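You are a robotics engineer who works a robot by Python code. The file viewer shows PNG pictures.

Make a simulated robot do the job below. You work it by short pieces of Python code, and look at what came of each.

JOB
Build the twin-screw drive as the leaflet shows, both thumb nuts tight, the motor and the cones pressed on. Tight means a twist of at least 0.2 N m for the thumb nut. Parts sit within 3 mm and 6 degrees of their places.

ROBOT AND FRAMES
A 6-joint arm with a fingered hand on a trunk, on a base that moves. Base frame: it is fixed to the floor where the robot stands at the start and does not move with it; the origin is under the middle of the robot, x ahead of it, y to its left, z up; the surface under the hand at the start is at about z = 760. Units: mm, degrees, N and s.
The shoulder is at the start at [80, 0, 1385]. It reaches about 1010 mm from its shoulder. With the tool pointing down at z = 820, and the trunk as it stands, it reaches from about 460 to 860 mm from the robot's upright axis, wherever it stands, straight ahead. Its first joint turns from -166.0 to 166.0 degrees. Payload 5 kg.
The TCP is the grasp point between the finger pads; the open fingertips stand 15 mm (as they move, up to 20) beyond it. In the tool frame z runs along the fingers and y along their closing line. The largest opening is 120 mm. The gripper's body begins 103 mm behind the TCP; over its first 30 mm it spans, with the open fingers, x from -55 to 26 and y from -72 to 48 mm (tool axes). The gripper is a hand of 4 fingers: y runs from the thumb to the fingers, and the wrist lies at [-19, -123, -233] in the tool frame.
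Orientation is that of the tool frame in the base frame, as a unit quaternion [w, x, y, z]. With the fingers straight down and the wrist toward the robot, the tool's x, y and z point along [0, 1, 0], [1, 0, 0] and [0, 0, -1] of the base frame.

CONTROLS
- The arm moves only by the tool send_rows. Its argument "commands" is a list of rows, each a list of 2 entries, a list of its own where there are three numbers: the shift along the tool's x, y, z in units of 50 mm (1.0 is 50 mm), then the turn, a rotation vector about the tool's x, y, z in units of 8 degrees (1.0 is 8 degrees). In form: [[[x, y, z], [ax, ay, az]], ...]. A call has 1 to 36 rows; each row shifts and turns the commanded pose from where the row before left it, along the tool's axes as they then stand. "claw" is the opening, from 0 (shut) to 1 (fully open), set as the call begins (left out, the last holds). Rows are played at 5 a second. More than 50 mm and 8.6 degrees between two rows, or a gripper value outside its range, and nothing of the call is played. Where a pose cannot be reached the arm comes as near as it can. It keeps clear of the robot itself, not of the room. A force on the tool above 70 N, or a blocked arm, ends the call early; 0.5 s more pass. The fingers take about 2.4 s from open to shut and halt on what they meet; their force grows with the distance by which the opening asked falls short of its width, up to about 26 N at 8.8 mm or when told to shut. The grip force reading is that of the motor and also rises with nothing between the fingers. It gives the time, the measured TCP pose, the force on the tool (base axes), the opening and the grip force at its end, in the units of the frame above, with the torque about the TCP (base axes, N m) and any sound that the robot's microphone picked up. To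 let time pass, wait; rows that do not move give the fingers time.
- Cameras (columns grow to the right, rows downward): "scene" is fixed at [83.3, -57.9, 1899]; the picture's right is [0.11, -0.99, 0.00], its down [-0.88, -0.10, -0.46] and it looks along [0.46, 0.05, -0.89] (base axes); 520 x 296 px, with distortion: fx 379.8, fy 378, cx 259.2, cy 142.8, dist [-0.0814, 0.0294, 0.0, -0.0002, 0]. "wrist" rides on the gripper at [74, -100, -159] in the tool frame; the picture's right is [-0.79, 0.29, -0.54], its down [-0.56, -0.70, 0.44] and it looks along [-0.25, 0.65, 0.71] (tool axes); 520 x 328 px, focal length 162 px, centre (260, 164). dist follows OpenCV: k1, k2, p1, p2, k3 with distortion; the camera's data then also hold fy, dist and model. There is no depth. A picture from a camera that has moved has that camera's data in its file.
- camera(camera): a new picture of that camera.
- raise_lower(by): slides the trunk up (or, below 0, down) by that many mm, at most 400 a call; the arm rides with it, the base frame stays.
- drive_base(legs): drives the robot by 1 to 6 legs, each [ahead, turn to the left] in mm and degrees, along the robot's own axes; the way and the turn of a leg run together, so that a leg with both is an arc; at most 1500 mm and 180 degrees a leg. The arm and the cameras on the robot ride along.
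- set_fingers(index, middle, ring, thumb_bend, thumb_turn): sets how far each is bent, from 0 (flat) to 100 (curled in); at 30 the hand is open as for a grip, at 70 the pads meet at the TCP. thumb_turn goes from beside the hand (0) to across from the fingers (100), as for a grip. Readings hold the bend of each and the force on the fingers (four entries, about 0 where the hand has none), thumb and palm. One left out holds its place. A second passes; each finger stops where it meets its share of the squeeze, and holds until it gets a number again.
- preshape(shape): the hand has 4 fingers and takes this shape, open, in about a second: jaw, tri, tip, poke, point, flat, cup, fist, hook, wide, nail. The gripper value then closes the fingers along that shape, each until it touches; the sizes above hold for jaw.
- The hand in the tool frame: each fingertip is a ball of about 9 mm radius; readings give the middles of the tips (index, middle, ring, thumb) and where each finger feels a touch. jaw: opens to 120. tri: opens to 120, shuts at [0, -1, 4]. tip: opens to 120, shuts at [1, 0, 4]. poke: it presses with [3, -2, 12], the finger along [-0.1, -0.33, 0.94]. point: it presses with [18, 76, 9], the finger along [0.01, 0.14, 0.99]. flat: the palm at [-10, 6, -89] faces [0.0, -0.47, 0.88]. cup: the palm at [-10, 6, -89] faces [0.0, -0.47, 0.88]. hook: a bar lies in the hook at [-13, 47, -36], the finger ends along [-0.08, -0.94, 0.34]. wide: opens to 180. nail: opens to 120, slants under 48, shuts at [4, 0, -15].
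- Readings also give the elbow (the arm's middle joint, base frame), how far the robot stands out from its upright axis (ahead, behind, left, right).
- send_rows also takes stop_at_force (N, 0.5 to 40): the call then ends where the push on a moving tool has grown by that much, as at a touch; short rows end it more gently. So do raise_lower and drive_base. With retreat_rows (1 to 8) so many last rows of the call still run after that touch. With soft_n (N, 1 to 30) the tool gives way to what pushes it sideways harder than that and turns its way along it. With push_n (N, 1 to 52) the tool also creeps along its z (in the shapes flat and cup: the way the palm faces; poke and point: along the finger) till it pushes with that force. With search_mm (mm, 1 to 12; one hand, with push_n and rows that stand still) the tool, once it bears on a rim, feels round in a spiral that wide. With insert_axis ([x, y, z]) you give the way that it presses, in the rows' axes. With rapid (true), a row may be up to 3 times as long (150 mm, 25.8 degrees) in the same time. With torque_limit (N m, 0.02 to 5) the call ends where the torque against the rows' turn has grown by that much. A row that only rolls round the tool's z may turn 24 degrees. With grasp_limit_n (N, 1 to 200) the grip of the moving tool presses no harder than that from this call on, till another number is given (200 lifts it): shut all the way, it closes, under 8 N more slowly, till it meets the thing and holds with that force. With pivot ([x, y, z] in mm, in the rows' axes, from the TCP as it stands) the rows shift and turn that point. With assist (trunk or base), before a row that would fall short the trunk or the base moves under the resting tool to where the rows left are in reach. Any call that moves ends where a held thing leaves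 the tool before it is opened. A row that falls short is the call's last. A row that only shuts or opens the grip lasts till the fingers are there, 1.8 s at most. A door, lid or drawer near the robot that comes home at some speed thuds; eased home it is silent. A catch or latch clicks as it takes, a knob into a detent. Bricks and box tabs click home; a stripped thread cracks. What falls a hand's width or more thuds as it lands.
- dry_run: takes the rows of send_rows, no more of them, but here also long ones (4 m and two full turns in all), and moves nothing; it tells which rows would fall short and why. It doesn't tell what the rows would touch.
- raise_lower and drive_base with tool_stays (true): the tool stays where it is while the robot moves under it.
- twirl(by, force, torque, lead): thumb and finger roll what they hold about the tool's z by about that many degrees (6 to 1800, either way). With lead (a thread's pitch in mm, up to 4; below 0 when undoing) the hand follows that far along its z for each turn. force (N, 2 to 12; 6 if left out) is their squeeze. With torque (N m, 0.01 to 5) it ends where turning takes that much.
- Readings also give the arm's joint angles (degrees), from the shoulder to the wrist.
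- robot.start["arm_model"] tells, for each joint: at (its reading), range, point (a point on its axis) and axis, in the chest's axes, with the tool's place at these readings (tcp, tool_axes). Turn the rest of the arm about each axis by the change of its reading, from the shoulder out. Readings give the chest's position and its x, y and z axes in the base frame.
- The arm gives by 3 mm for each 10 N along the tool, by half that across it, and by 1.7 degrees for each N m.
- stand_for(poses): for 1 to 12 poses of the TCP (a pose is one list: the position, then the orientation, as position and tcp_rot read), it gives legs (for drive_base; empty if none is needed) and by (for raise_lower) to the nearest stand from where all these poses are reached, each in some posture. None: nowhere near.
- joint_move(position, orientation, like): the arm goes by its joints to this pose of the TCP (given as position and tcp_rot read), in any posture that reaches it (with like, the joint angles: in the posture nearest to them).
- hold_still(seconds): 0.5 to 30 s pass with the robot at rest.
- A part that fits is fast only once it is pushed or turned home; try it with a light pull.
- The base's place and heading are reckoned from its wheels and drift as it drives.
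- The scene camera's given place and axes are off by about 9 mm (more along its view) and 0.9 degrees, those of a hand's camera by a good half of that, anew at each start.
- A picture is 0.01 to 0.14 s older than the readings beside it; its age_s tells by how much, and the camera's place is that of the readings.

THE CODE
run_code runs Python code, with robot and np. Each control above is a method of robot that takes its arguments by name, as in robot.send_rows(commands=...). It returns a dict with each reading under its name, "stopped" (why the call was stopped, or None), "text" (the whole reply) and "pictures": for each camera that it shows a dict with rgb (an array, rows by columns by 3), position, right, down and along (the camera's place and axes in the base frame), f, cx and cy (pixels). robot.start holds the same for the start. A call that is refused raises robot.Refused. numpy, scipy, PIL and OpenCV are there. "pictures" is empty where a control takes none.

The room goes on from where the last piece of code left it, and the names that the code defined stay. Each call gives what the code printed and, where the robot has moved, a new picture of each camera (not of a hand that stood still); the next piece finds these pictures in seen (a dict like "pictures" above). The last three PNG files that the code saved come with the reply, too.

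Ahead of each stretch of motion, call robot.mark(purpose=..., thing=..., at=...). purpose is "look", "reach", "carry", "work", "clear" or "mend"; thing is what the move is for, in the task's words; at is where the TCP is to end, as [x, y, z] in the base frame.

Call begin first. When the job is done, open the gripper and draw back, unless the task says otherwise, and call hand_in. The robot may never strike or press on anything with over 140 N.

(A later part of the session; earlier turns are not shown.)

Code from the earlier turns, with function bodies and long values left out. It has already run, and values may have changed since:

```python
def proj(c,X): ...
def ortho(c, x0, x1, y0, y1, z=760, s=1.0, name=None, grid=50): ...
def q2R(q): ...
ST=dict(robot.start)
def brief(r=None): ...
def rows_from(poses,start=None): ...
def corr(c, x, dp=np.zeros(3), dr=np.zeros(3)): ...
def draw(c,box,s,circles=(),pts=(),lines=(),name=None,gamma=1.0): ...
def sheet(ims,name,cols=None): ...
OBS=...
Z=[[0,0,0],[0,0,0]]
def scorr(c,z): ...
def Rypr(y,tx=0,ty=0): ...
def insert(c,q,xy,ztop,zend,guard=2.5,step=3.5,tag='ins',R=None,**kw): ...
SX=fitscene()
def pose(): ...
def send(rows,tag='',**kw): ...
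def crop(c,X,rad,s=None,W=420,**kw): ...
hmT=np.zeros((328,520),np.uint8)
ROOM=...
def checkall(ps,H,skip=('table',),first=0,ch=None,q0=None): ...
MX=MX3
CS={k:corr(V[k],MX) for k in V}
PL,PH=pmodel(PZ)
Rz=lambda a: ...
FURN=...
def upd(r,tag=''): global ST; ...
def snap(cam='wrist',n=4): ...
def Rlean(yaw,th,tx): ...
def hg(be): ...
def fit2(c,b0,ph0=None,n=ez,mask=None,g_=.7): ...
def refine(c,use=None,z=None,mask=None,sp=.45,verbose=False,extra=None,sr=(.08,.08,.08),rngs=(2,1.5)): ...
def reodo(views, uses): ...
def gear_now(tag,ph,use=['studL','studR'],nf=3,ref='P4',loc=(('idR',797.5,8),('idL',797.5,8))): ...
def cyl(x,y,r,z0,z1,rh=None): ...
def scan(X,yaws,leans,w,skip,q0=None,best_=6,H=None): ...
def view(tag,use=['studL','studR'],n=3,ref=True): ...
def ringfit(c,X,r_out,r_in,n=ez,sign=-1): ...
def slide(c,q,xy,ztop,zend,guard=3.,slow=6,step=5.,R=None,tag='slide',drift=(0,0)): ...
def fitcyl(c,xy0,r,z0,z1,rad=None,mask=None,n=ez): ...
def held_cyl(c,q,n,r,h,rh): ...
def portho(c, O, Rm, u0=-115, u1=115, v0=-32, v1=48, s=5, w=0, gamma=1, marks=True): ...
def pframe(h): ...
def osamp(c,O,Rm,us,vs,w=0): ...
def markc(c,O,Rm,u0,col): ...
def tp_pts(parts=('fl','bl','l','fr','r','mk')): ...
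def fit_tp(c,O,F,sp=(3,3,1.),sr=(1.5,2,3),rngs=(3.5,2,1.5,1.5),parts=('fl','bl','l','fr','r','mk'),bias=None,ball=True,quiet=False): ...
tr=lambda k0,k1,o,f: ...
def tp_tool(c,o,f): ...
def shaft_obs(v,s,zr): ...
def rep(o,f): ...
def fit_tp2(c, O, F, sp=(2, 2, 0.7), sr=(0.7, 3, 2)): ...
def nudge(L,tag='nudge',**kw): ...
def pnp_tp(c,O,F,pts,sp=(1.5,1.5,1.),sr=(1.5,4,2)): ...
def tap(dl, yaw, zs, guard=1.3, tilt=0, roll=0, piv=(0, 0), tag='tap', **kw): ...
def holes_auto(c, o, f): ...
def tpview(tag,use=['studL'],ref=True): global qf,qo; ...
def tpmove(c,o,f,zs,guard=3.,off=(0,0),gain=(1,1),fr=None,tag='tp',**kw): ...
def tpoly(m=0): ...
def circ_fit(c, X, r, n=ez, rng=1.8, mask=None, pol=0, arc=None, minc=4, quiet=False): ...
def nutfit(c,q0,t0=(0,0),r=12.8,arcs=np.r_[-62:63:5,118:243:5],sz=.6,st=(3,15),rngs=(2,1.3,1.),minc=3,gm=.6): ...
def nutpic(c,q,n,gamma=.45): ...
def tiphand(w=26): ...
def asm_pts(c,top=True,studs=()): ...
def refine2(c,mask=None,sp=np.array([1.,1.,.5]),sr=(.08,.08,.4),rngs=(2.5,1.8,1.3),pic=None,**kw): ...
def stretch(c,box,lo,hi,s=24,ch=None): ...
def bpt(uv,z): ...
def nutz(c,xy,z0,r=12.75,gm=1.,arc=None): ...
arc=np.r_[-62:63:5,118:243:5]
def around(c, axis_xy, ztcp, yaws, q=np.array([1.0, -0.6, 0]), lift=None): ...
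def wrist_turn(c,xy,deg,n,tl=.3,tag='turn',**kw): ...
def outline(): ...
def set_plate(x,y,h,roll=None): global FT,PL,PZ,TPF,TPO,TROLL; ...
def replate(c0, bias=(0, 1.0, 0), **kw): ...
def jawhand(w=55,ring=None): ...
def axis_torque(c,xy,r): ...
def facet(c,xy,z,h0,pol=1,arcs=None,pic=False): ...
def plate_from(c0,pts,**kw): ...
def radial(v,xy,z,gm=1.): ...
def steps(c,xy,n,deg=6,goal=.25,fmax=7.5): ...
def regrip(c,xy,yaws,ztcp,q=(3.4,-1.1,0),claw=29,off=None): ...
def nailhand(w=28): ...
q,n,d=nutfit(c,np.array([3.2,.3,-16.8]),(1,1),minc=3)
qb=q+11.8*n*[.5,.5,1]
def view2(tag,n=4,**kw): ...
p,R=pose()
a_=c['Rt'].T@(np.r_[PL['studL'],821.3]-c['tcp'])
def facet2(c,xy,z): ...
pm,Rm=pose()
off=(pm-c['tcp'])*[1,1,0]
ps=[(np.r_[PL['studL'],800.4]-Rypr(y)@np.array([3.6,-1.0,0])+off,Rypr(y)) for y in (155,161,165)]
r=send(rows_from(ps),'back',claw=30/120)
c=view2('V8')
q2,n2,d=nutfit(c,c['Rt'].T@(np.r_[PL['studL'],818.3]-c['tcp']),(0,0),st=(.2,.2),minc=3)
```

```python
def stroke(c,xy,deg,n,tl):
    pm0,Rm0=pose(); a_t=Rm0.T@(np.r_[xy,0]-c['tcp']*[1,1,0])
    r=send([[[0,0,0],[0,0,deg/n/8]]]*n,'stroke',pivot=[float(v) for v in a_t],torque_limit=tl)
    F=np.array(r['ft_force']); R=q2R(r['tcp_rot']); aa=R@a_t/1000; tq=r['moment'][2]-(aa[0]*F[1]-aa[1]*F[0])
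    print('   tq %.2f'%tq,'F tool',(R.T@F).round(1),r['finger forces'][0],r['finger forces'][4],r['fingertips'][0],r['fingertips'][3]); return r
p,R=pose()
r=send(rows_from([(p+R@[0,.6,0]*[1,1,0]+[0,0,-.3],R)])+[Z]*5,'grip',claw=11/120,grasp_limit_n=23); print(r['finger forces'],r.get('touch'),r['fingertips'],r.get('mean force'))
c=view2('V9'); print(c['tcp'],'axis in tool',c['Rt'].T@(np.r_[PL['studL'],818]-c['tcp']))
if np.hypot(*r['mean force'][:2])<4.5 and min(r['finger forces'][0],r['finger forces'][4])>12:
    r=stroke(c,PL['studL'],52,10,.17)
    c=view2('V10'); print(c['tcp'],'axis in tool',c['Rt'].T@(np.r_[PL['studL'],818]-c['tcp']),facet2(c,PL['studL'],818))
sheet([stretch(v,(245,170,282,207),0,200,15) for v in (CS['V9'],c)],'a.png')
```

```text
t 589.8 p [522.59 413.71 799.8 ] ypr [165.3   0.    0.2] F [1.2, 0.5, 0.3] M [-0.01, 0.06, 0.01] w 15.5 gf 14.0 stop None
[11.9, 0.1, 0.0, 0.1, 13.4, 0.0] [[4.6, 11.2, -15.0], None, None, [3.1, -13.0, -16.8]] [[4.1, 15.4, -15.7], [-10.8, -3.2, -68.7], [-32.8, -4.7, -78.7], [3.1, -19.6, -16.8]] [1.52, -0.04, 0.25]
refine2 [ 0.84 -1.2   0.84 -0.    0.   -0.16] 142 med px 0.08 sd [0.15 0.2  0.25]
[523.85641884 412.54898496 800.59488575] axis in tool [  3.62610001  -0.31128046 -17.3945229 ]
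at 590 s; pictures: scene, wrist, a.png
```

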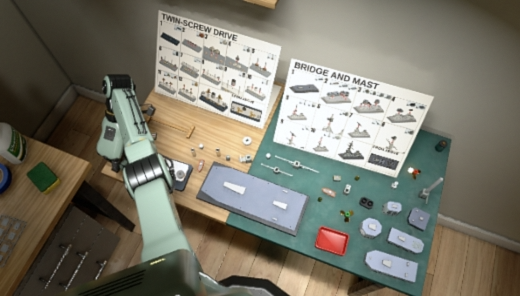

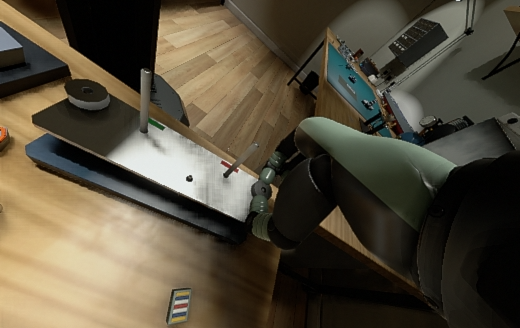

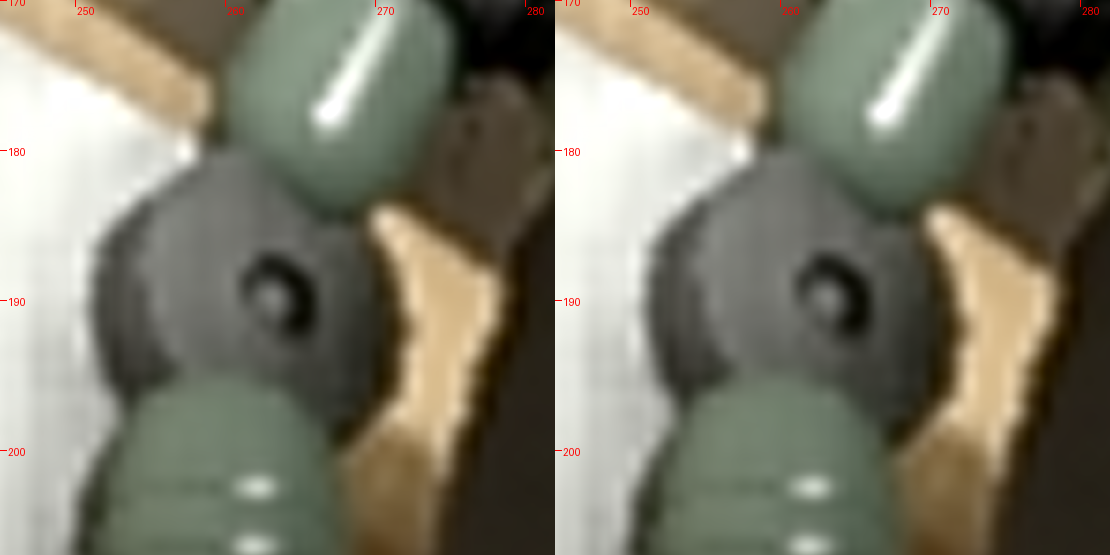

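```python
r=stroke(c,PL['studL'],52,10,.13)
c=view2('V10'); print(c['tcp'],'axis in tool',c['Rt'].T@(np.r_[PL['studL'],818]-c['tcp']),facet2(c,PL['studL'],818))
sheet([stretch(v,(245,170,282,207),0,200,15) for v in (CS['V9'],c)],'a.png')
```

```text
t 592.1 p [524.72 411.14 800.2 ] ypr [113.3  -0.2   0.2] F [2.9, -0.5, 0.1] M [0.03, 0.08, 0.04] w 15.5 gf 13.4 stop None
   tq 0.03 F tool [-2.5 -1.6 -0.1] 11.5 13.9 [4.1, 15.4, -15.7] [3.1, -19.6, -16.8]
refine2 [ 0.13 -1.51 -0.16  0.01  0.05  0.4 ] 185 med px 0.09 sd [0.1  0.15 0.21]
[525.45211312 410.93394261 799.99595827] axis in tool [  2.8881156   -0.83030114 -17.99011699] (5.1, 0.17, 78, 0.46)
at 592 s; pictures: scene, wrist, a.png
```

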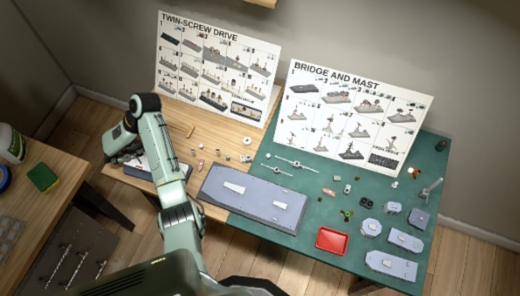

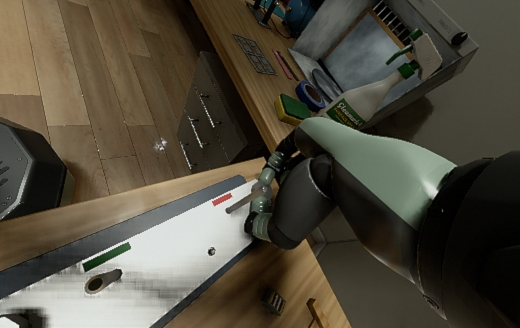

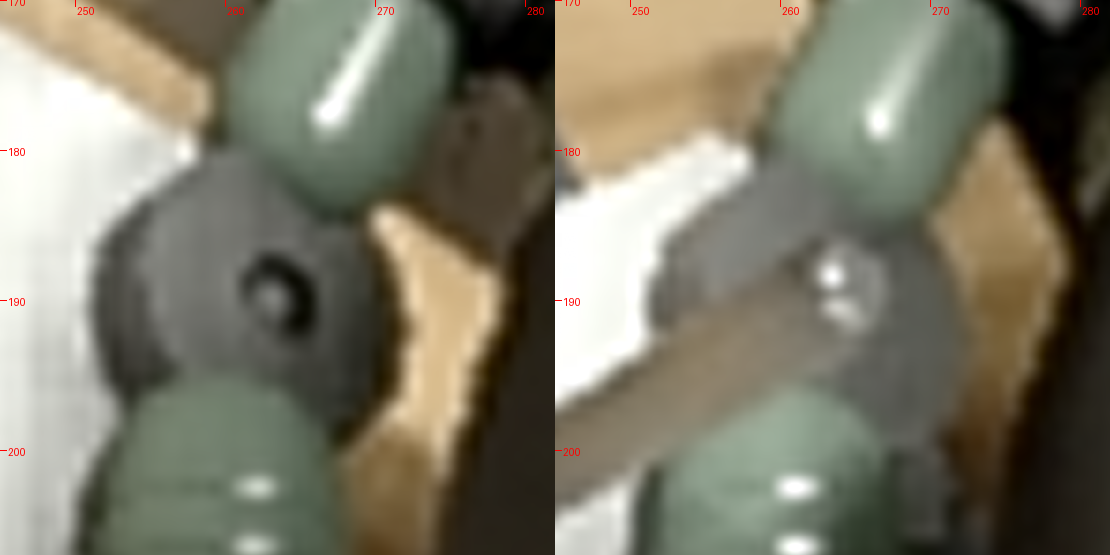

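```python
def cycle(c,xy,back,deg,tl,claw=11,lim=23,op=27,nz=2):
    pm0,Rm0=pose(); a_t=[3.5,-.7,0.]
    r=send([Z],'open',claw=op/120)
    n=int(np.ceil(back/8.4)); r=send([[[0,0,0],[0,0,-back/n/8]]]*n,'back',pivot=a_t)
    if r.get('touch') and max(r['finger forces'])>1: print('touch',r['touch']); return r,False
    r=send([Z]*nz,'grip',claw=claw/120,grasp_limit_n=lim); print('   ',r['finger forces'],r.get('touch'))
    if np.hypot(*r['ft_force'][:2])>5 or min(r['finger forces'][0],r['finger forces'][4])<4: return r,False
    n=int(np.ceil(deg/6)); r=send([[[0,0,0],[0,0,deg/n/8]]]*n,'stroke',pivot=a_t,torque_limit=tl)
    print('   ',r['finger forces'],r['fingertips'][0],r['fingertips'][3])
    return r,(not r['stopped'] and r['moment'][2]<.085 and np.hypot(*r['ft_force'][:2])<5)
for i in range(4):
    r,ok=cycle(c,PL['studL'],60,60,.14)
    if not ok: break
c=view2('V11'); print(i,c['tcp'],'axis in tool',c['Rt'].T@(np.r_[PL['studL'],818]-c['tcp']))
stretch(c,(245,170,282,207),0,200,15).save('a.png')
```

```text
t 593.6 p [523.4  413.12 800.6 ] ypr [112.8  -0.2   0.2] F [0.0, 0.3, -0.3] M [0.02, 0.0, 0.04] w 27.9 gf 0.0 stop None
t 595.6 p [520.7  413.08 800.2 ] ypr [173.3  -0.3   0. ] F [-0.5, -0.9, -0.2] M [0.01, 0.02, -0.04] w 27.1 gf 0.0 stop None
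t 597.1 p [521.1  412.69 800.4 ] ypr [172.9  -0.2  -0.1] F [1.1, 0.5, 0.1] M [0.02, 0.02, 0.03] w 18.6 gf 22.3 stop None
    [19.0, 0.1, 0.0, 0.0, 20.9, 0.1] [[4.7, 9.8, -15.6], None, None, [2.8, -14.3, -17.2]]
t 599.6 p [523.63 410.62 800.4 ] ypr [113.2  -0.1   0.1] F [0.9, -0.8, 0.1] M [0.06, 0.04, 0.09] w 17.7 gf 19.9 stop None
    [18.1, 0.0, 0.0, 0.1, 18.8, 0.0] [4.1, 17.2, -15.8] [2.2, -19.0, -16.8]
refine2 [ 0.14 -0.38 -0.41  0.    0.05  0.07] 184 med px 0.09 sd [0.1  0.14 0.21]
0 [524.84818006 411.31927234 800.22550401] axis in tool [  2.40391885  -1.45948492 -17.7714982 ]
at 600 s; pictures: scene, wrist, a.png
```

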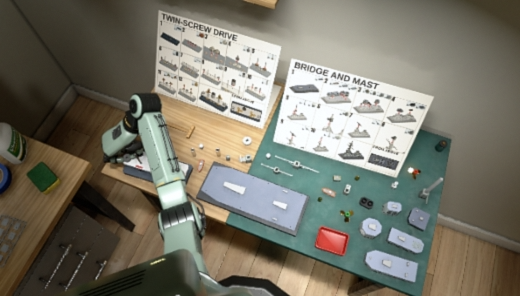

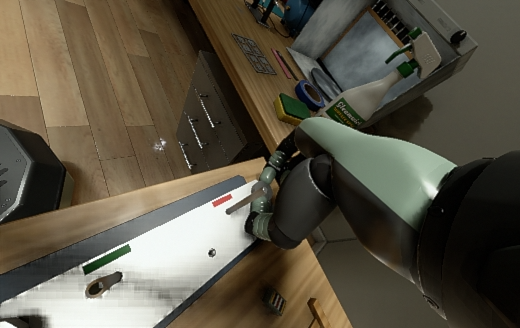

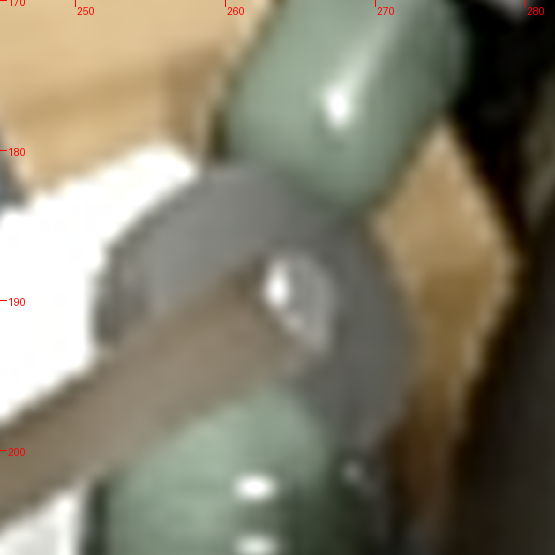

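```python
r,ok=cycle(c,PL['studL'],44,44,.18,lim=24,nz=4)
c=view2('V12'); print(c['tcp'],'axis in tool',c['Rt'].T@(np.r_[PL['studL'],818]-c['tcp']),facet2(c,PL['studL'],817.8))
stretch(c,(245,170,282,207),0,200,15).save('a.png')
```

```text
t 601.1 p [523.43 410.52 800.4 ] ypr [113.2  -0.1  -0.1] F [0.2, 0.3, 0.2] M [0.03, -0.03, -0.03] w 27.6 gf 0.2 stop None
t 602.8 p [522.51 411.81 801.3 ] ypr [157.2  -0.1  -0.1] F [2.1, -0.3, 0.2] M [0.01, 0.0, -0.02] w 27.5 gf 0.0 stop None
t 604.7 p [523.02 411.61 801.2 ] ypr [157.1  -0.1   0.2] F [1.9, -1.1, 0.3] M [0.01, 0.03, -0.05] w 18.3 gf 21.8 stop None
    [19.6, 0.0, 0.0, 0.1, 22.1, 0.0] [[5.2, 10.9, -14.9], None, None, [1.8, -14.6, -16.3]]
t 606.7 p [523.53 410.92 800.7 ] ypr [113.1  -0.    0.2] F [-0.2, 0.5, 0.8] M [0.01, 0.02, 0.14] w 18.3 gf 21.1 stop None
    [21.1, 0.0, 0.0, 0.0, 21.3, 0.1] [5.7, 17.6, -14.9] [1.0, -20.4, -16.4]
refine2 [ 0.01 -0.27 -0.29  0.   -0.04  0.2 ] 186 med px 0.1 sd [0.1  0.14 0.21]
[524.28093516 410.73123578 800.47574623] axis in tool [  1.68929337  -1.16189683 -17.51859853] (18.5, 0.22, 76, 0.48)
at 607 s; pictures: scene, wrist, a.png
```

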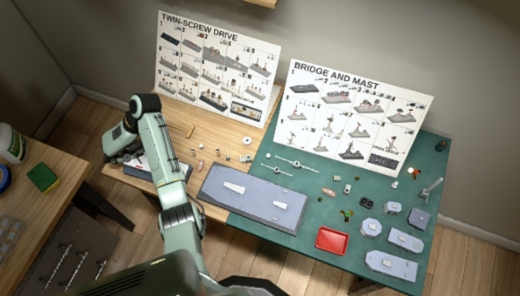

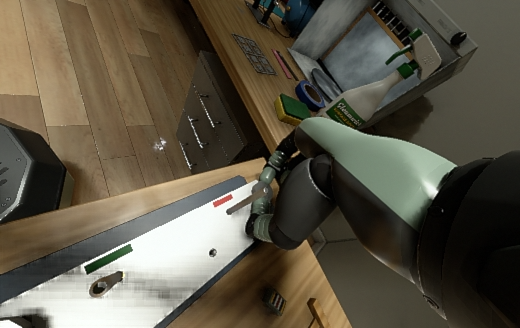

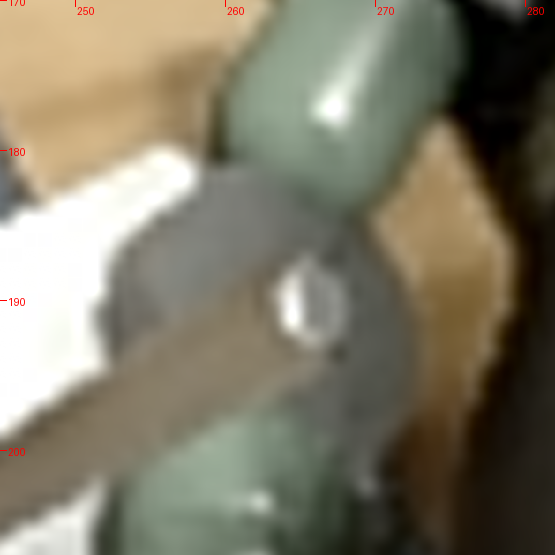

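```python
a_t=[3.5,-.7,0.]
r=send([Z],'open',claw=28/120); r=send([[[0,0,0],[0,0,-1]]]*6,'back',pivot=a_t); print(r['finger forces'],r.get('touch'))
c=view2('V13'); a_=c['Rt'].T@(np.r_[PL['studL'],817.8]-c['tcp']); print(c['tcp'],'axis in tool',a_,facet2(c,PL['studL'],817.8))
q2,n2,d=nutfit(c,a_,(0,0),st=(.2,.2),sz=.3,minc=3)
p,R=pose(); a2=(a_+q2)/2
r=send(rows_from([(p+R@[a2[0]-3.5,a2[1]+.9,0]*[1,1,0]+[0,0,800.3-c['tcp'][2]],R)])+[Z]*4,'grip',claw=10/120,grasp_limit_n=25); print(r['finger forces'],r.get('touch'),r['fingertips'],r.get('mean force'))
c=view2('V14'); print(c['tcp'],'axis in tool',c['Rt'].T@(np.r_[PL['studL'],817.8]-c['tcp']))
if np.hypot(*r['mean force'][:2])<4.5 and min(r['finger forces'][0],r['finger forces'][4])>14:
    r=stroke(c,PL['studL'],18,4,.25)
    if not r['stopped']: r=steps(c,PL['studL'],6,deg=5,goal=.27,fmax=5.5)
    c=view2('V15'); print(c['tcp'],'axis in tool',c['Rt'].T@(np.r_[PL['studL'],817.8]-c['tcp']),facet2(c,PL['studL'],817.8))
stretch(c,(245,170,282,207),0,200,15).save('a.png')
```

```text
t 608.2 p [523.43 411.02 800.6 ] ypr [112.9   0.1   0.2] F [-0.2, 0.3, 0.1] M [-0.02, 0.02, -0.02] w 28.3 gf 0.0 stop None
t 610.1 p [520.71 412.08 800.1 ] ypr [161.1   0.    0. ] F [0.4, 0.7, -1.1] M [-0.03, 0.02, -0.01] w 27.7 gf 0.0 stop None
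[0.0, 0.0, 0.0, 0.0, 0.3, 0.1] None
refine2 [ 2.41  0.16  1.68 -0.01  0.   -0.27] 141 med px 0.09 sd [0.16 0.21 0.28]
[523.64602713 413.30167833 801.66398061] axis in tool [  4.23983381  -1.05033349 -16.1192994 ] (15.3, 0.11, 92, 0.4)
nut [  3.4   -1.16 -16.11   0.    -0.  ] sd [0.16 0.22 0.28 0.2  0.19] 48
t 611.6 p [520.26 408.68 798.9 ] ypr [161.   -0.1   0.3] F [-7.9, -9.1, -0.1] M [0.14, -0.06, 0.06] w 13.0 gf 16.7 stop None
[20.5, 0.0, 0.0, 0.1, 14.2, 0.1] [[3.7, 9.3, -14.3], None, None, [2.5, -13.3, -17.4]] [[6.3, 12.0, -17.1], [-11.5, -3.8, -60.8], [-32.7, -7.8, -70.9], [4.1, -17.0, -17.6]] [-0.99, -1.03, 1.76]
refine2 [ 3.13  0.54  1.05  0.    0.   -0.2 ] 136 med px 0.09 sd [0.16 0.2  0.28]
[523.1842691  410.34917552 799.68549464] axis in tool [  1.36005244  -0.44603351 -18.10637085]
t 612.9 p [522.63 411.01 799.5 ] ypr [143.2   0.    0.5] F [-6.7, -7.2, 10.3] M [-0.32, 0.34, 0.1] w 13.6 gf 8.9 stop None
   tq 0.11 F tool [  9.9   1.  -10.2] 0.1 0.1 [4.6, 15.5, -14.2] [2.0, -20.1, -15.7]
t 613.9 p [522.13 410.8  799.7 ] ypr [137.9  -0.    0.1] F [-4.7, -1.1, 1.0] M [0.14, -0.14, 0.0] w 11.5 gf 5.3 stop None
   tq 0.01 F tool [ 4.   2.8 -1. ] 6.2 3.3 [5.0, 14.1, -14.7] [2.0, -20.1, -15.7] ([4.7, 10.5, -13.7], [1.7, -14.6, -15.6])
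refine2 [-0.44 -0.43 -1.19  0.08  0.06  0.1 ] 160 med px 0.15 sd [0.14 0.21 0.23]
[521.81366565 410.60805748 798.58579385] axis in tool [  0.24134811  -2.12388569 -19.21416295] (2.4, 0.44, 68, 0.71)
at 614 s; pictures: scene, wrist, a.png
```

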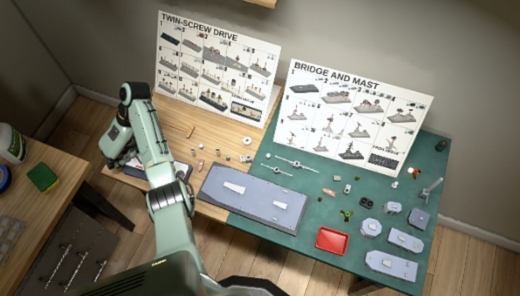

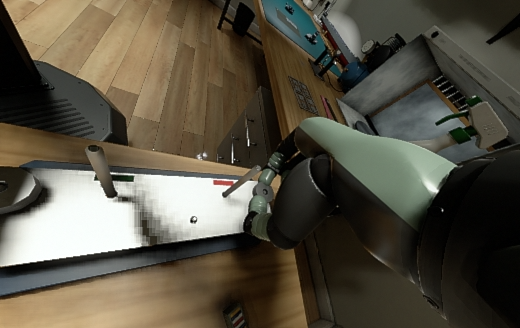

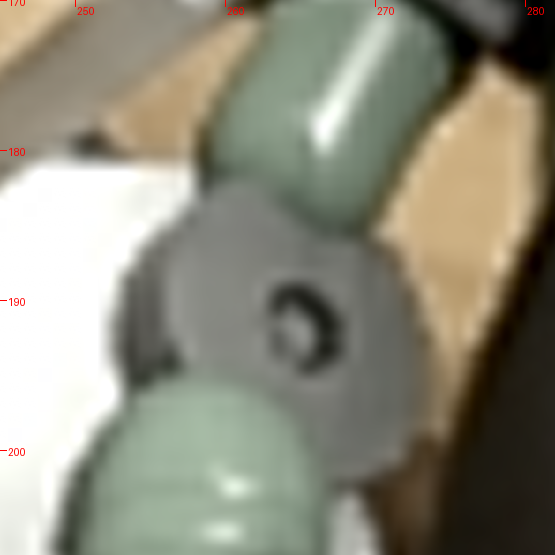

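```python
robot.mark(purpose='mend',thing='thumb nut',at=[521,412,800])
p,R=pose()
r=send(rows_from([(p+[0,0,1.4],R)]),'open',claw=29/120); print(r['finger forces'],r.get('touch'))
r=send([[[0,0,0],[0,0,-1]]]*3,'back',pivot=a_t); print(r['finger forces'],r.get('touch'),r['fingertips'])
c=view2('V16',n=6); a_=c['Rt'].T@(np.r_[PL['studL'],817.8]-c['tcp']); print(c['tcp'],'axis in tool',a_,facet2(c,PL['studL'],817.8))
q2,n2,d=nutfit(c,np.r_[a_[:2],ST['position'][2]-817.8],(0,0),st=(3,3),sz=.3,minc=3); nutpic(c,q2,n2,gamma=.8).save('b.png')
s=scorr(snap('scene'),SX); draw(s,(90,110,230,220),6,lines=outline(),name='a.png')
draw(c,(0,100,320,300),3.4,gamma=.7,circles=[((*PL[k],z),3) for k,z in (('studL',815),('studR',817.8),('shL',874),('shR',874),('shL',805),('shR',805))],lines=outline(),name='c.png')
```

```text
t 614.7 p [524.3  412.73 800.4 ] ypr [138.1   0.    0. ] F [1.1, 0.4, 0.2] M [0.03, 0.02, -0.02] w 22.6 gf 0.2 stop None
[0.0, 0.0, 0.0, 0.0, 0.1, 0.1] None
t 615.9 p [520.3  413.08 799.9 ] ypr [161.8  -0.1   0.2] F [-0.1, 0.9, 0.2] M [0.0, 0.03, -0.01] w 30.1 gf 0.1 stop None
[0.0, 0.1, 0.0, 0.0, 0.0, 0.0] None [[2.5, 24.5, -15.1], [-12.5, -3.3, -56.2], [-33.3, -7.8, -65.8], [3.6, -25.7, -16.1]]
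refine2 [ 1.94 -1.88  0.27  0.    0.   -0.17] 139 med px 0.08 sd [0.15 0.17 0.25]
[522.58184777 411.9815508  799.71361572] axis in tool [  2.68422724  -1.55531479 -18.07629352] (13.0, 0.13, 89, 0.26)
nut [  2.81  -2.31 -17.88  -0.59   1.11] sd [0.16 0.24 0.29 1.18 0.89] 49
at 616 s; pictures: scene, wrist, b.png, a.png, c.png
```

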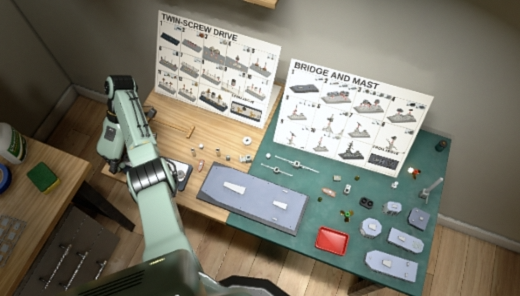

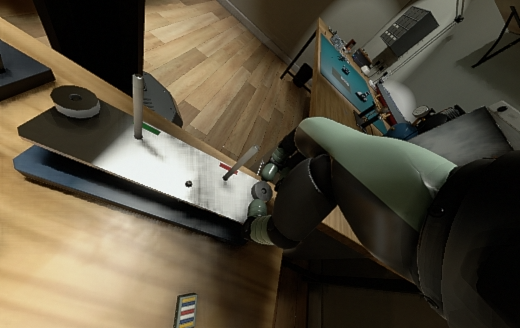

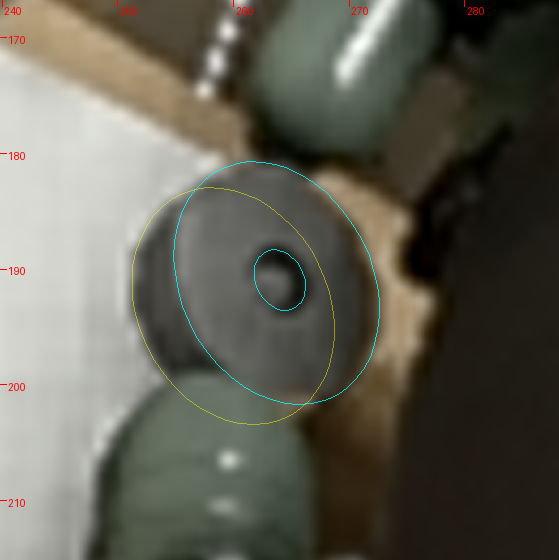

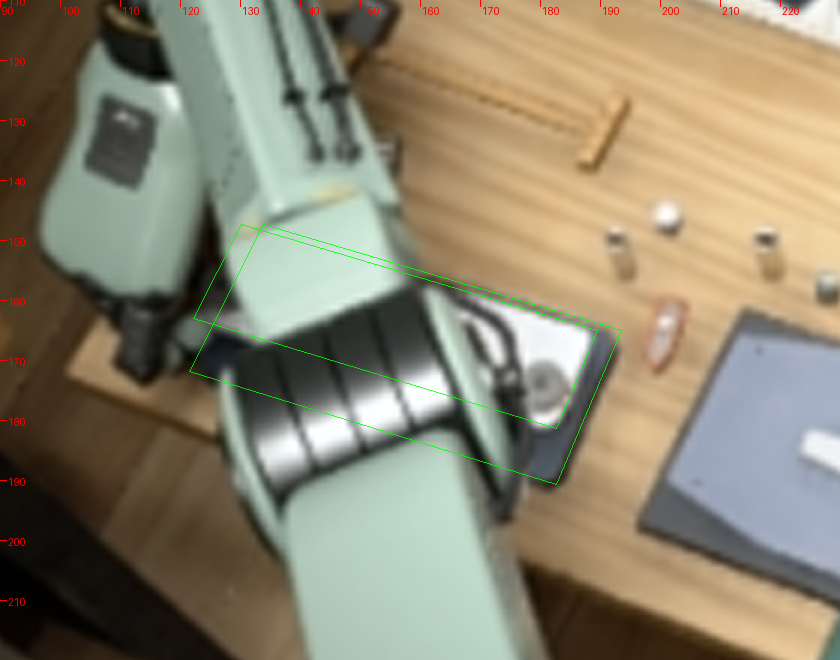

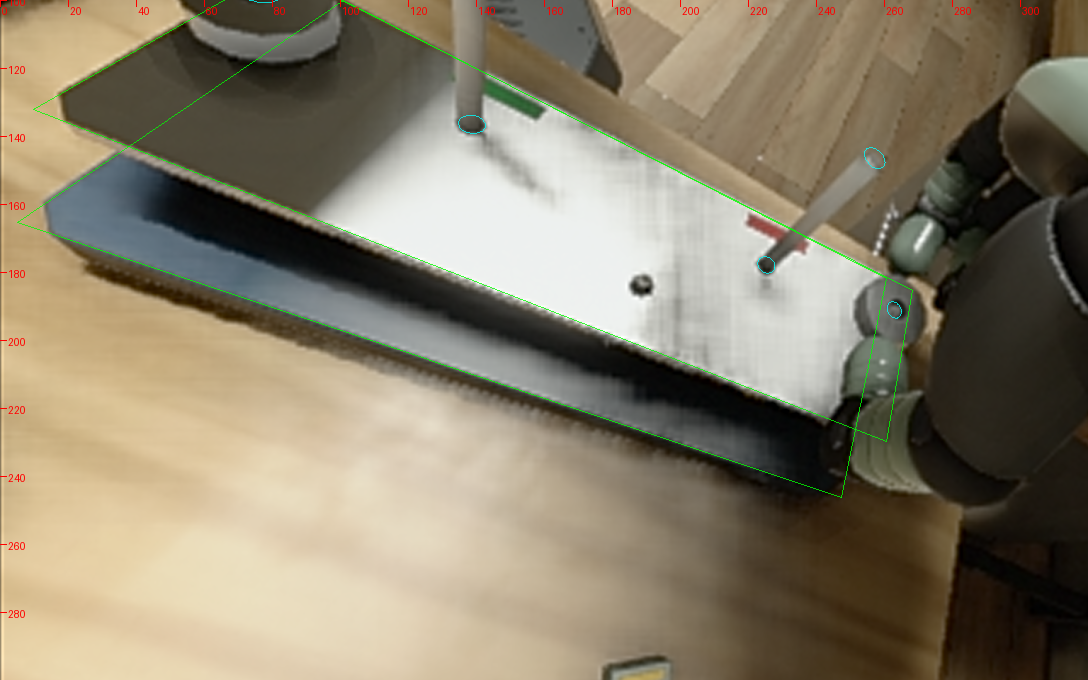

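```python
robot.mark(purpose='work',thing='thumb nut',at=[521,412,800])
p,R=pose(); Rn=Rz(-6)@R; ax=p+R@[2.8,-2.0,0]; pn=ax-Rn@[3.5,-.8,0]+[0,0,.7]
r=send(rows_from([(pn,Rn)]),'to facet')
r=send([Z]*5,'grip',claw=11/120,grasp_limit_n=23); print(r['finger forces'],r.get('touch'),r['fingertips'],r.get('mean force'))
c=view2('V17'); print(c['tcp'],'axis in tool',c['Rt'].T@(np.r_[PL['studL'],817.8]-c['tcp']))
if np.linalg.norm(r['ft_force'])<4.5 and min(r['finger forces'][0],r['finger forces'][4])>14:
    r=stroke(c,PL['studL'],15,3,.25)
    if not r['stopped'] and np.linalg.norm(r['ft_force'])<5: r=steps(c,PL['studL'],5,deg=5,goal=.27,fmax=5.5)
    c=view2('V18'); print(c['tcp'],'axis in tool',c['Rt'].T@(np.r_[PL['studL'],817.8]-c['tcp']),facet2(c,PL['studL'],817.8))
stretch(c,(245,170,282,207),0,200,15).save('a.png')
```

```text
t 616.5 p [522.91 412.31 800.5 ] ypr [156.3  -0.    0.3] F [-0.2, 0.4, -0.1] M [0.0, -0.01, -0.02] w 30.1 gf 0.1 stop None
t 618.2 p [523.01 412.21 800.1 ] ypr [156.3  -0.1   0.2] F [1.1, -0.4, -0.2] M [0.02, 0.05, -0.09] w 19.3 gf 22.6 stop None
[19.4, 0.0, 0.0, 0.0, 20.9, 0.1] [[4.8, 12.2, -14.9], None, None, [2.1, -14.5, -16.6]] [[5.3, 17.6, -15.6], [-11.3, -4.3, -68.0], [-32.9, -6.9, -75.9], [3.1, -20.5, -17.6]] [0.63, 0.06, 0.12]
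refine2 [ 1.37 -1.59  0.96 -0.01 -0.   -0.08] 141 med px 0.1 sd [0.15 0.16 0.25]
[524.52656282 411.9118007  800.92829431] axis in tool [  3.23838863   0.00464061 -16.85801108]
t 619.3 p [523.1  412.52 800.7 ] ypr [141.3   0.1   0.2] F [0.9, -1.8, -0.6] M [0.01, 0.05, 0.09] w 18.5 gf 23.1 stop None
   tq 0.08 F tool [ 0.8 -1.8  0.6] 19.7 22.7 [5.1, 17.4, -14.8] [0.2, -20.0, -17.1]
t 620.0 p [523.6  413.02 801.1 ] ypr [136.2  -0.2   0.3] F [2.5, -0.1, 0.8] M [-0.01, 0.04, 0.18] w 18.3 gf 22.2 stop None
   tq 0.17 F tool [-1.7 -1.9 -0.8] 20.4 22.6 [5.1, 17.4, -14.8] [0.2, -20.0, -17.1] ([3.5, 11.5, -14.9], [2.3, -14.1, -16.7])
t 620.7 p [524.9  413.04 801.2 ] ypr [131.4   0.1   0.1] F [2.5, 0.2, 0.4] M [0.01, 0.07, 0.23] w 18.5 gf 22.0 stop None
   tq 0.22 F tool [-2.  -1.5 -0.4] 20.3 21.1 [6.8, 16.1, -15.4] [0.7, -20.4, -16.5] ([5.0, 11.6, -14.9], [1.5, -13.4, -16.6])
t 621.5 p [525.2  412.74 800.8 ] ypr [126.4   0.1  -0.1] F [3.0, -0.1, -0.6] M [-0.05, 0.03, 0.24] w 18.8 gf 22.4 stop None
   tq 0.23 F tool [-2.4 -1.9  0.6] 20.9 23.4 [6.3, 16.5, -16.2] [0.7, -20.4, -16.5] ([4.6, 10.6, -16.6], [2.7, -14.0, -16.4])
t 622.2 p [525.4  412.65 801.1 ] ypr [121.7   0.    0.3] F [3.0, -0.8, -0.7] M [0.0, 0.02, 0.24] w 18.8 gf 22.6 stop None
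   tq 0.23 F tool [-2.1 -2.3  0.7] 20.8 23.2 [6.3, 16.5, -16.2] [2.3, -21.0, -16.2] ([3.5, 11.4, -14.6], [3.2, -13.3, -16.0])
t 623.0 p [525.42 411.35 800.7 ] ypr [116.6   0.1  -0.1] F [3.0, -0.7, -0.5] M [0.0, 0.05, 0.28] w 18.8 gf 23.1 stop None
   tq 0.27 F tool [-2.4 -2.   0.5] 21.2 23.9 [6.3, 16.5, -16.2] [2.3, -21.0, -16.2] ([4.8, 10.7, -14.9], [3.0, -13.7, -16.3])
refine2 [ 0.44 -0.96 -0.12  0.03  0.18  0.09] 187 med px 0.13 sd [0.11 0.15 0.21]
[525.76505706 411.44973603 800.76677782] axis in tool [  3.36423466  -1.05449735 -17.02610759] (26.4, 0.21, 74, 0.34)
at 623 s; pictures: scene, wrist, a.png
```

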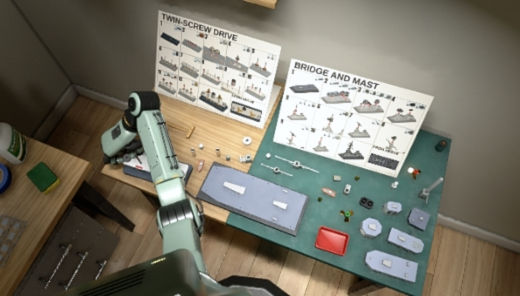

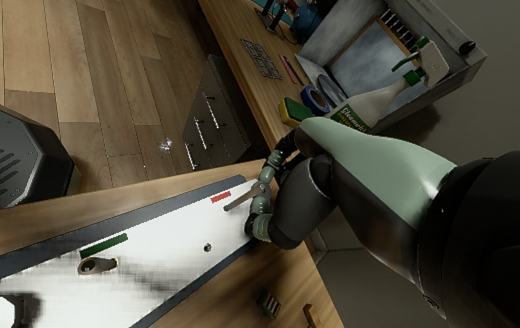

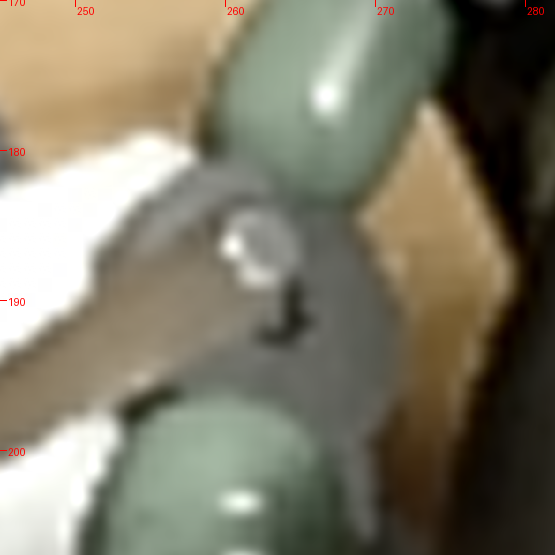

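```python
r=steps(c,PL['studL'],1,deg=5,goal=.3)
MO=np.array([699.1,-608.9])
print(ROOM.keys(),FURN.keys())
L=[]
for k,v in CS.items():
    if 'dist' in v or 'position' not in v: continue
    X=np.r_[MO,780]; u=proj(v,X)
    if (u>15).all() and u[0]<505 and u[1]<313 and hmT[int(u[1]),int(u[0])]==0: L.append((round(float(np.linalg.norm(X-v['position']))),k))
L.sort(); print(L[:8])
sheet([crop(CS[k],(*MO,780),45,W=380,gamma=.6,circles=[((*MO,z),14) for z in (760,800)]) for _,k in L[:6]],'b.png',cols=3)
```

```text
t 623.8 p [525.62 411.05 800.7 ] ypr [111.5  -0.    0.1] F [3.8, -0.5, 0.6] M [0.0, 0.03, 0.29] w 18.3 gf 22.8 stop None
   tq 0.28 F tool [-3.4 -1.9 -0.6] 21.9 24.0 [4.1, 17.0, -15.8] [2.3, -21.0, -16.2] ([4.3, 11.1, -16.1], [4.2, -13.9, -16.4])
dict_keys(['leaf2', 'leaf1', 'wall', 'stand2', 'stand1']) dict_keys(['top', 'legFL', 'legFR', 'legBL', 'side', 'drawers', 'sideleg', 'wall', 'floor', 'base', 'apron', 'stretch'])
[(298, 'X2'), (300, 'X3'), (322, 'P'), (335, 'O'), (336, 'X'), (425, 'V2'), (425, 'V3'), (433, 'N')]
at 624 s; pictures: scene, wrist, b.png
```

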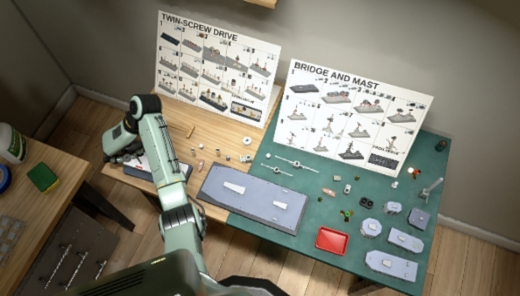

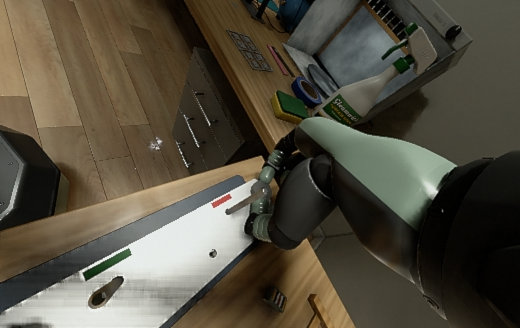

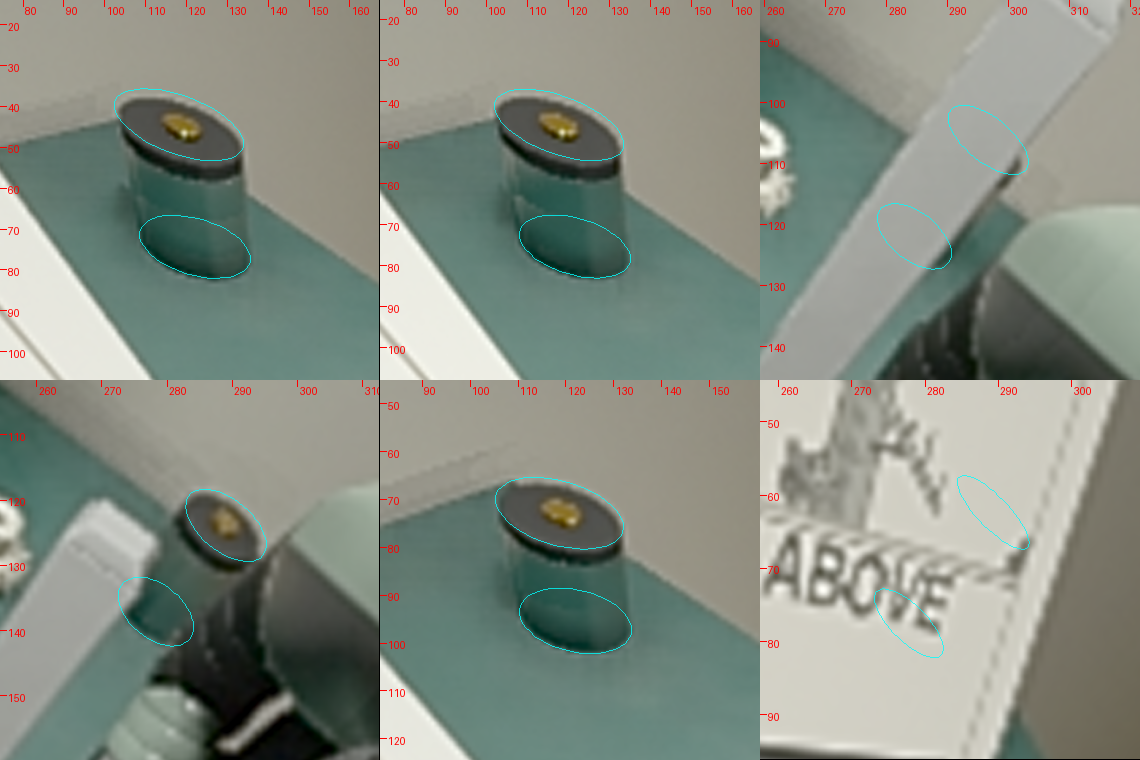

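```python
import inspect
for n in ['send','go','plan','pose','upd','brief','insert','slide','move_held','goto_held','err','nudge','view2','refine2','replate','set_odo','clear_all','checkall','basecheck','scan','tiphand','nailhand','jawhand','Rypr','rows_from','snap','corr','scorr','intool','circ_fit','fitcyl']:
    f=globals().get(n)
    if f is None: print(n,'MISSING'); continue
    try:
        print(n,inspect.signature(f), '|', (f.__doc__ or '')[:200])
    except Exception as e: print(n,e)
print(OBS); print(ROOM); print(FURN)
print(ST.keys())
print(pose())
```

```text
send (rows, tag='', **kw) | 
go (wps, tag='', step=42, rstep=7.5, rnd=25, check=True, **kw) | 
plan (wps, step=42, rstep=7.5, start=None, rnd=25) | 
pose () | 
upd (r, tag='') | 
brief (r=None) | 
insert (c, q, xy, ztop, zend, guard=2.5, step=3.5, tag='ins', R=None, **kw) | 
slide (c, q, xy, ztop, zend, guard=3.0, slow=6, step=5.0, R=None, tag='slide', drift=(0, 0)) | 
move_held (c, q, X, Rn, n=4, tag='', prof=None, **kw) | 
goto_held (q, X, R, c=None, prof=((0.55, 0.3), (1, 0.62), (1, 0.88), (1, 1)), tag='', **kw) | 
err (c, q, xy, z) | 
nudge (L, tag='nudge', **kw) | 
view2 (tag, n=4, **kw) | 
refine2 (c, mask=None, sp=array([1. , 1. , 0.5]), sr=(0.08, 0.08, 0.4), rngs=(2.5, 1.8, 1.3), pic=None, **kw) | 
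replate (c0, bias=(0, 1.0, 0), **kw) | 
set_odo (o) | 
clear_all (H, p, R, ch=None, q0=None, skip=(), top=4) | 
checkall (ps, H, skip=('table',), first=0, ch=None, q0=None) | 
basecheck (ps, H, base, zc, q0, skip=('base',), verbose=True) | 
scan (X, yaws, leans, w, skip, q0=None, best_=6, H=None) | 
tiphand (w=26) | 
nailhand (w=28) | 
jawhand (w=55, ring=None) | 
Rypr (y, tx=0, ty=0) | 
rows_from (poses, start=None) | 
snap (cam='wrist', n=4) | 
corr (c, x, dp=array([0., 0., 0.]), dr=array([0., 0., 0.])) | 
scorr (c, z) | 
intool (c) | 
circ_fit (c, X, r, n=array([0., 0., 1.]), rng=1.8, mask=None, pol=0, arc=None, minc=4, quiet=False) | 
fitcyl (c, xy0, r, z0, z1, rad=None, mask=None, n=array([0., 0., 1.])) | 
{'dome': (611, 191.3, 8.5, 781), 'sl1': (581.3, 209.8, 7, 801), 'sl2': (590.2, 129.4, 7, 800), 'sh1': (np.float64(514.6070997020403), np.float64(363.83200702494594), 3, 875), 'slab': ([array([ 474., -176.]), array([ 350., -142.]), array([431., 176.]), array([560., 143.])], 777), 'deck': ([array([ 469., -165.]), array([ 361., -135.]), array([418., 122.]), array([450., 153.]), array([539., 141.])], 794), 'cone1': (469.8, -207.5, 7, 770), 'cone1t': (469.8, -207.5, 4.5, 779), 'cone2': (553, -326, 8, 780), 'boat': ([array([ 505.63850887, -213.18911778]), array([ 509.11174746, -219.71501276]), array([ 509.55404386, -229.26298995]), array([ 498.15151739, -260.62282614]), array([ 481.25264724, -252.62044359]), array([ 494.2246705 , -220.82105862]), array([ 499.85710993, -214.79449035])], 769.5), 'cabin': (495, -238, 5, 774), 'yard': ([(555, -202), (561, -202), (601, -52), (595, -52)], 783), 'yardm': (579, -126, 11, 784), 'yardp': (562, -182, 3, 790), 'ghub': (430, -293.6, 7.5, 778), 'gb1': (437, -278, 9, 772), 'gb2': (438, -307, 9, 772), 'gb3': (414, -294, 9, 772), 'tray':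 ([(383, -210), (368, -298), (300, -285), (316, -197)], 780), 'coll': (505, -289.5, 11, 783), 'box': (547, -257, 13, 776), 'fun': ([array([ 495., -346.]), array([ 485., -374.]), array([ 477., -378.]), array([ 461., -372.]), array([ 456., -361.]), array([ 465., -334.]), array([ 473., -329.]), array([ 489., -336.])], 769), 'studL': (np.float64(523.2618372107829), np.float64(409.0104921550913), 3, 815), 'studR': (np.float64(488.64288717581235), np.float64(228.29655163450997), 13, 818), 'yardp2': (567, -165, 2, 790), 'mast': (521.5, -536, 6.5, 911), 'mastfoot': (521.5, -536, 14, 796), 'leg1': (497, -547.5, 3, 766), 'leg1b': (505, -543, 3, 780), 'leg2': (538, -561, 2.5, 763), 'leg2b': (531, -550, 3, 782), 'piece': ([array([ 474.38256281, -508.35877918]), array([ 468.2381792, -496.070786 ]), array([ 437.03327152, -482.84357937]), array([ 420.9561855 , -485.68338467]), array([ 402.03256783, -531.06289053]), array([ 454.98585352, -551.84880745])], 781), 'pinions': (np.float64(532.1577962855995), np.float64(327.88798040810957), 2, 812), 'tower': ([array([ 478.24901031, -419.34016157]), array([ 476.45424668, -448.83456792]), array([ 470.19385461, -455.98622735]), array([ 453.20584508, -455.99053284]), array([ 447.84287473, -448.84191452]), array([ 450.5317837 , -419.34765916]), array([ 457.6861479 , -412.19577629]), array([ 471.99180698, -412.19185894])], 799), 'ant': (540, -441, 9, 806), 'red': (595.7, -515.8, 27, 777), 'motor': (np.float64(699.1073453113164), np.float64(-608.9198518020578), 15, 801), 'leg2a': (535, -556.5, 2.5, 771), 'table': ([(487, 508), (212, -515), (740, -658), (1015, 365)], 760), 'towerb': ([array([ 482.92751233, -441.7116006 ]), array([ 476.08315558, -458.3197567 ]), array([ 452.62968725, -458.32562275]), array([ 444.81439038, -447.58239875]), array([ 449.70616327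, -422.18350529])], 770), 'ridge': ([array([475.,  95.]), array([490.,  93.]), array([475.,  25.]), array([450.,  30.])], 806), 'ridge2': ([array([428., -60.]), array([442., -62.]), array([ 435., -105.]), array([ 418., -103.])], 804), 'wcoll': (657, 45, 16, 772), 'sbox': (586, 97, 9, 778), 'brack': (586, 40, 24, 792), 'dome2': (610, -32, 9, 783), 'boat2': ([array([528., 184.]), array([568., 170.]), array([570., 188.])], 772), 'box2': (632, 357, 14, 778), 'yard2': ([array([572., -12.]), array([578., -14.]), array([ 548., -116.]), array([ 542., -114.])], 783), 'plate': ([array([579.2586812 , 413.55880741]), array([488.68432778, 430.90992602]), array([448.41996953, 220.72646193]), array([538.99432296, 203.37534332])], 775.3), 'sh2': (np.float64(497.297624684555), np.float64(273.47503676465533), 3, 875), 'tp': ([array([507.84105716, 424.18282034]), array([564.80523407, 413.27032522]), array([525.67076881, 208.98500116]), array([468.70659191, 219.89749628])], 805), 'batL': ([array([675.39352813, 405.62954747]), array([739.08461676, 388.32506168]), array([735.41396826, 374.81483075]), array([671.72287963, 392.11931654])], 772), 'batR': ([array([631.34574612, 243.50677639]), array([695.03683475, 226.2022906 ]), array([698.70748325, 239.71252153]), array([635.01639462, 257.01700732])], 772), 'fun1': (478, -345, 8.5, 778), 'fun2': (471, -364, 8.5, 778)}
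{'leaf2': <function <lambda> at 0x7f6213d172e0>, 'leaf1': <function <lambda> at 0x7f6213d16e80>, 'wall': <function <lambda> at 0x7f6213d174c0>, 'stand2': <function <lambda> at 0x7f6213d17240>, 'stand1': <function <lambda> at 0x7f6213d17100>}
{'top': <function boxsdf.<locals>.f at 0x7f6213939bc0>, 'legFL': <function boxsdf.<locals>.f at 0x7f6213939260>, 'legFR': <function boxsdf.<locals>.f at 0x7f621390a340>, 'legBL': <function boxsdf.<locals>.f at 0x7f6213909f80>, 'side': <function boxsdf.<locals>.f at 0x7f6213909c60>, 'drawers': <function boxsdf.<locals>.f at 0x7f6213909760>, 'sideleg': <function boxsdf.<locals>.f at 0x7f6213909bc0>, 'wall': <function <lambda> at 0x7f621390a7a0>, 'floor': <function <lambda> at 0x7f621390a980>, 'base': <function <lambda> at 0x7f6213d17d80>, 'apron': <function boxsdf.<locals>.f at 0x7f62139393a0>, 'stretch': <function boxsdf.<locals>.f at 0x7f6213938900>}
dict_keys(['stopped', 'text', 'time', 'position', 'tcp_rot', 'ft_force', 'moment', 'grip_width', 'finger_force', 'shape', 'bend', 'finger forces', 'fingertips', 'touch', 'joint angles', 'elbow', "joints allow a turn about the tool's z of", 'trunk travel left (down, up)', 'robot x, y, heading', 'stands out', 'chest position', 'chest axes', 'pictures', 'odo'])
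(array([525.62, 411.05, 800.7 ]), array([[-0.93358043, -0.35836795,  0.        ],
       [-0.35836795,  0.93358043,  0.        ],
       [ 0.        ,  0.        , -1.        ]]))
at 624 s; pictures: none, as the robot has not moved
```

```python
s=scorr(snap('scene'),SX); CS['S_V19']=s
draw(s,(0,0,520,296),3,name='a.png')
ortho(s,380,820,-700,-150,z=770,s=2.2,name='b.png')
```

```text
at 624 s; pictures: a.png, b.png
```

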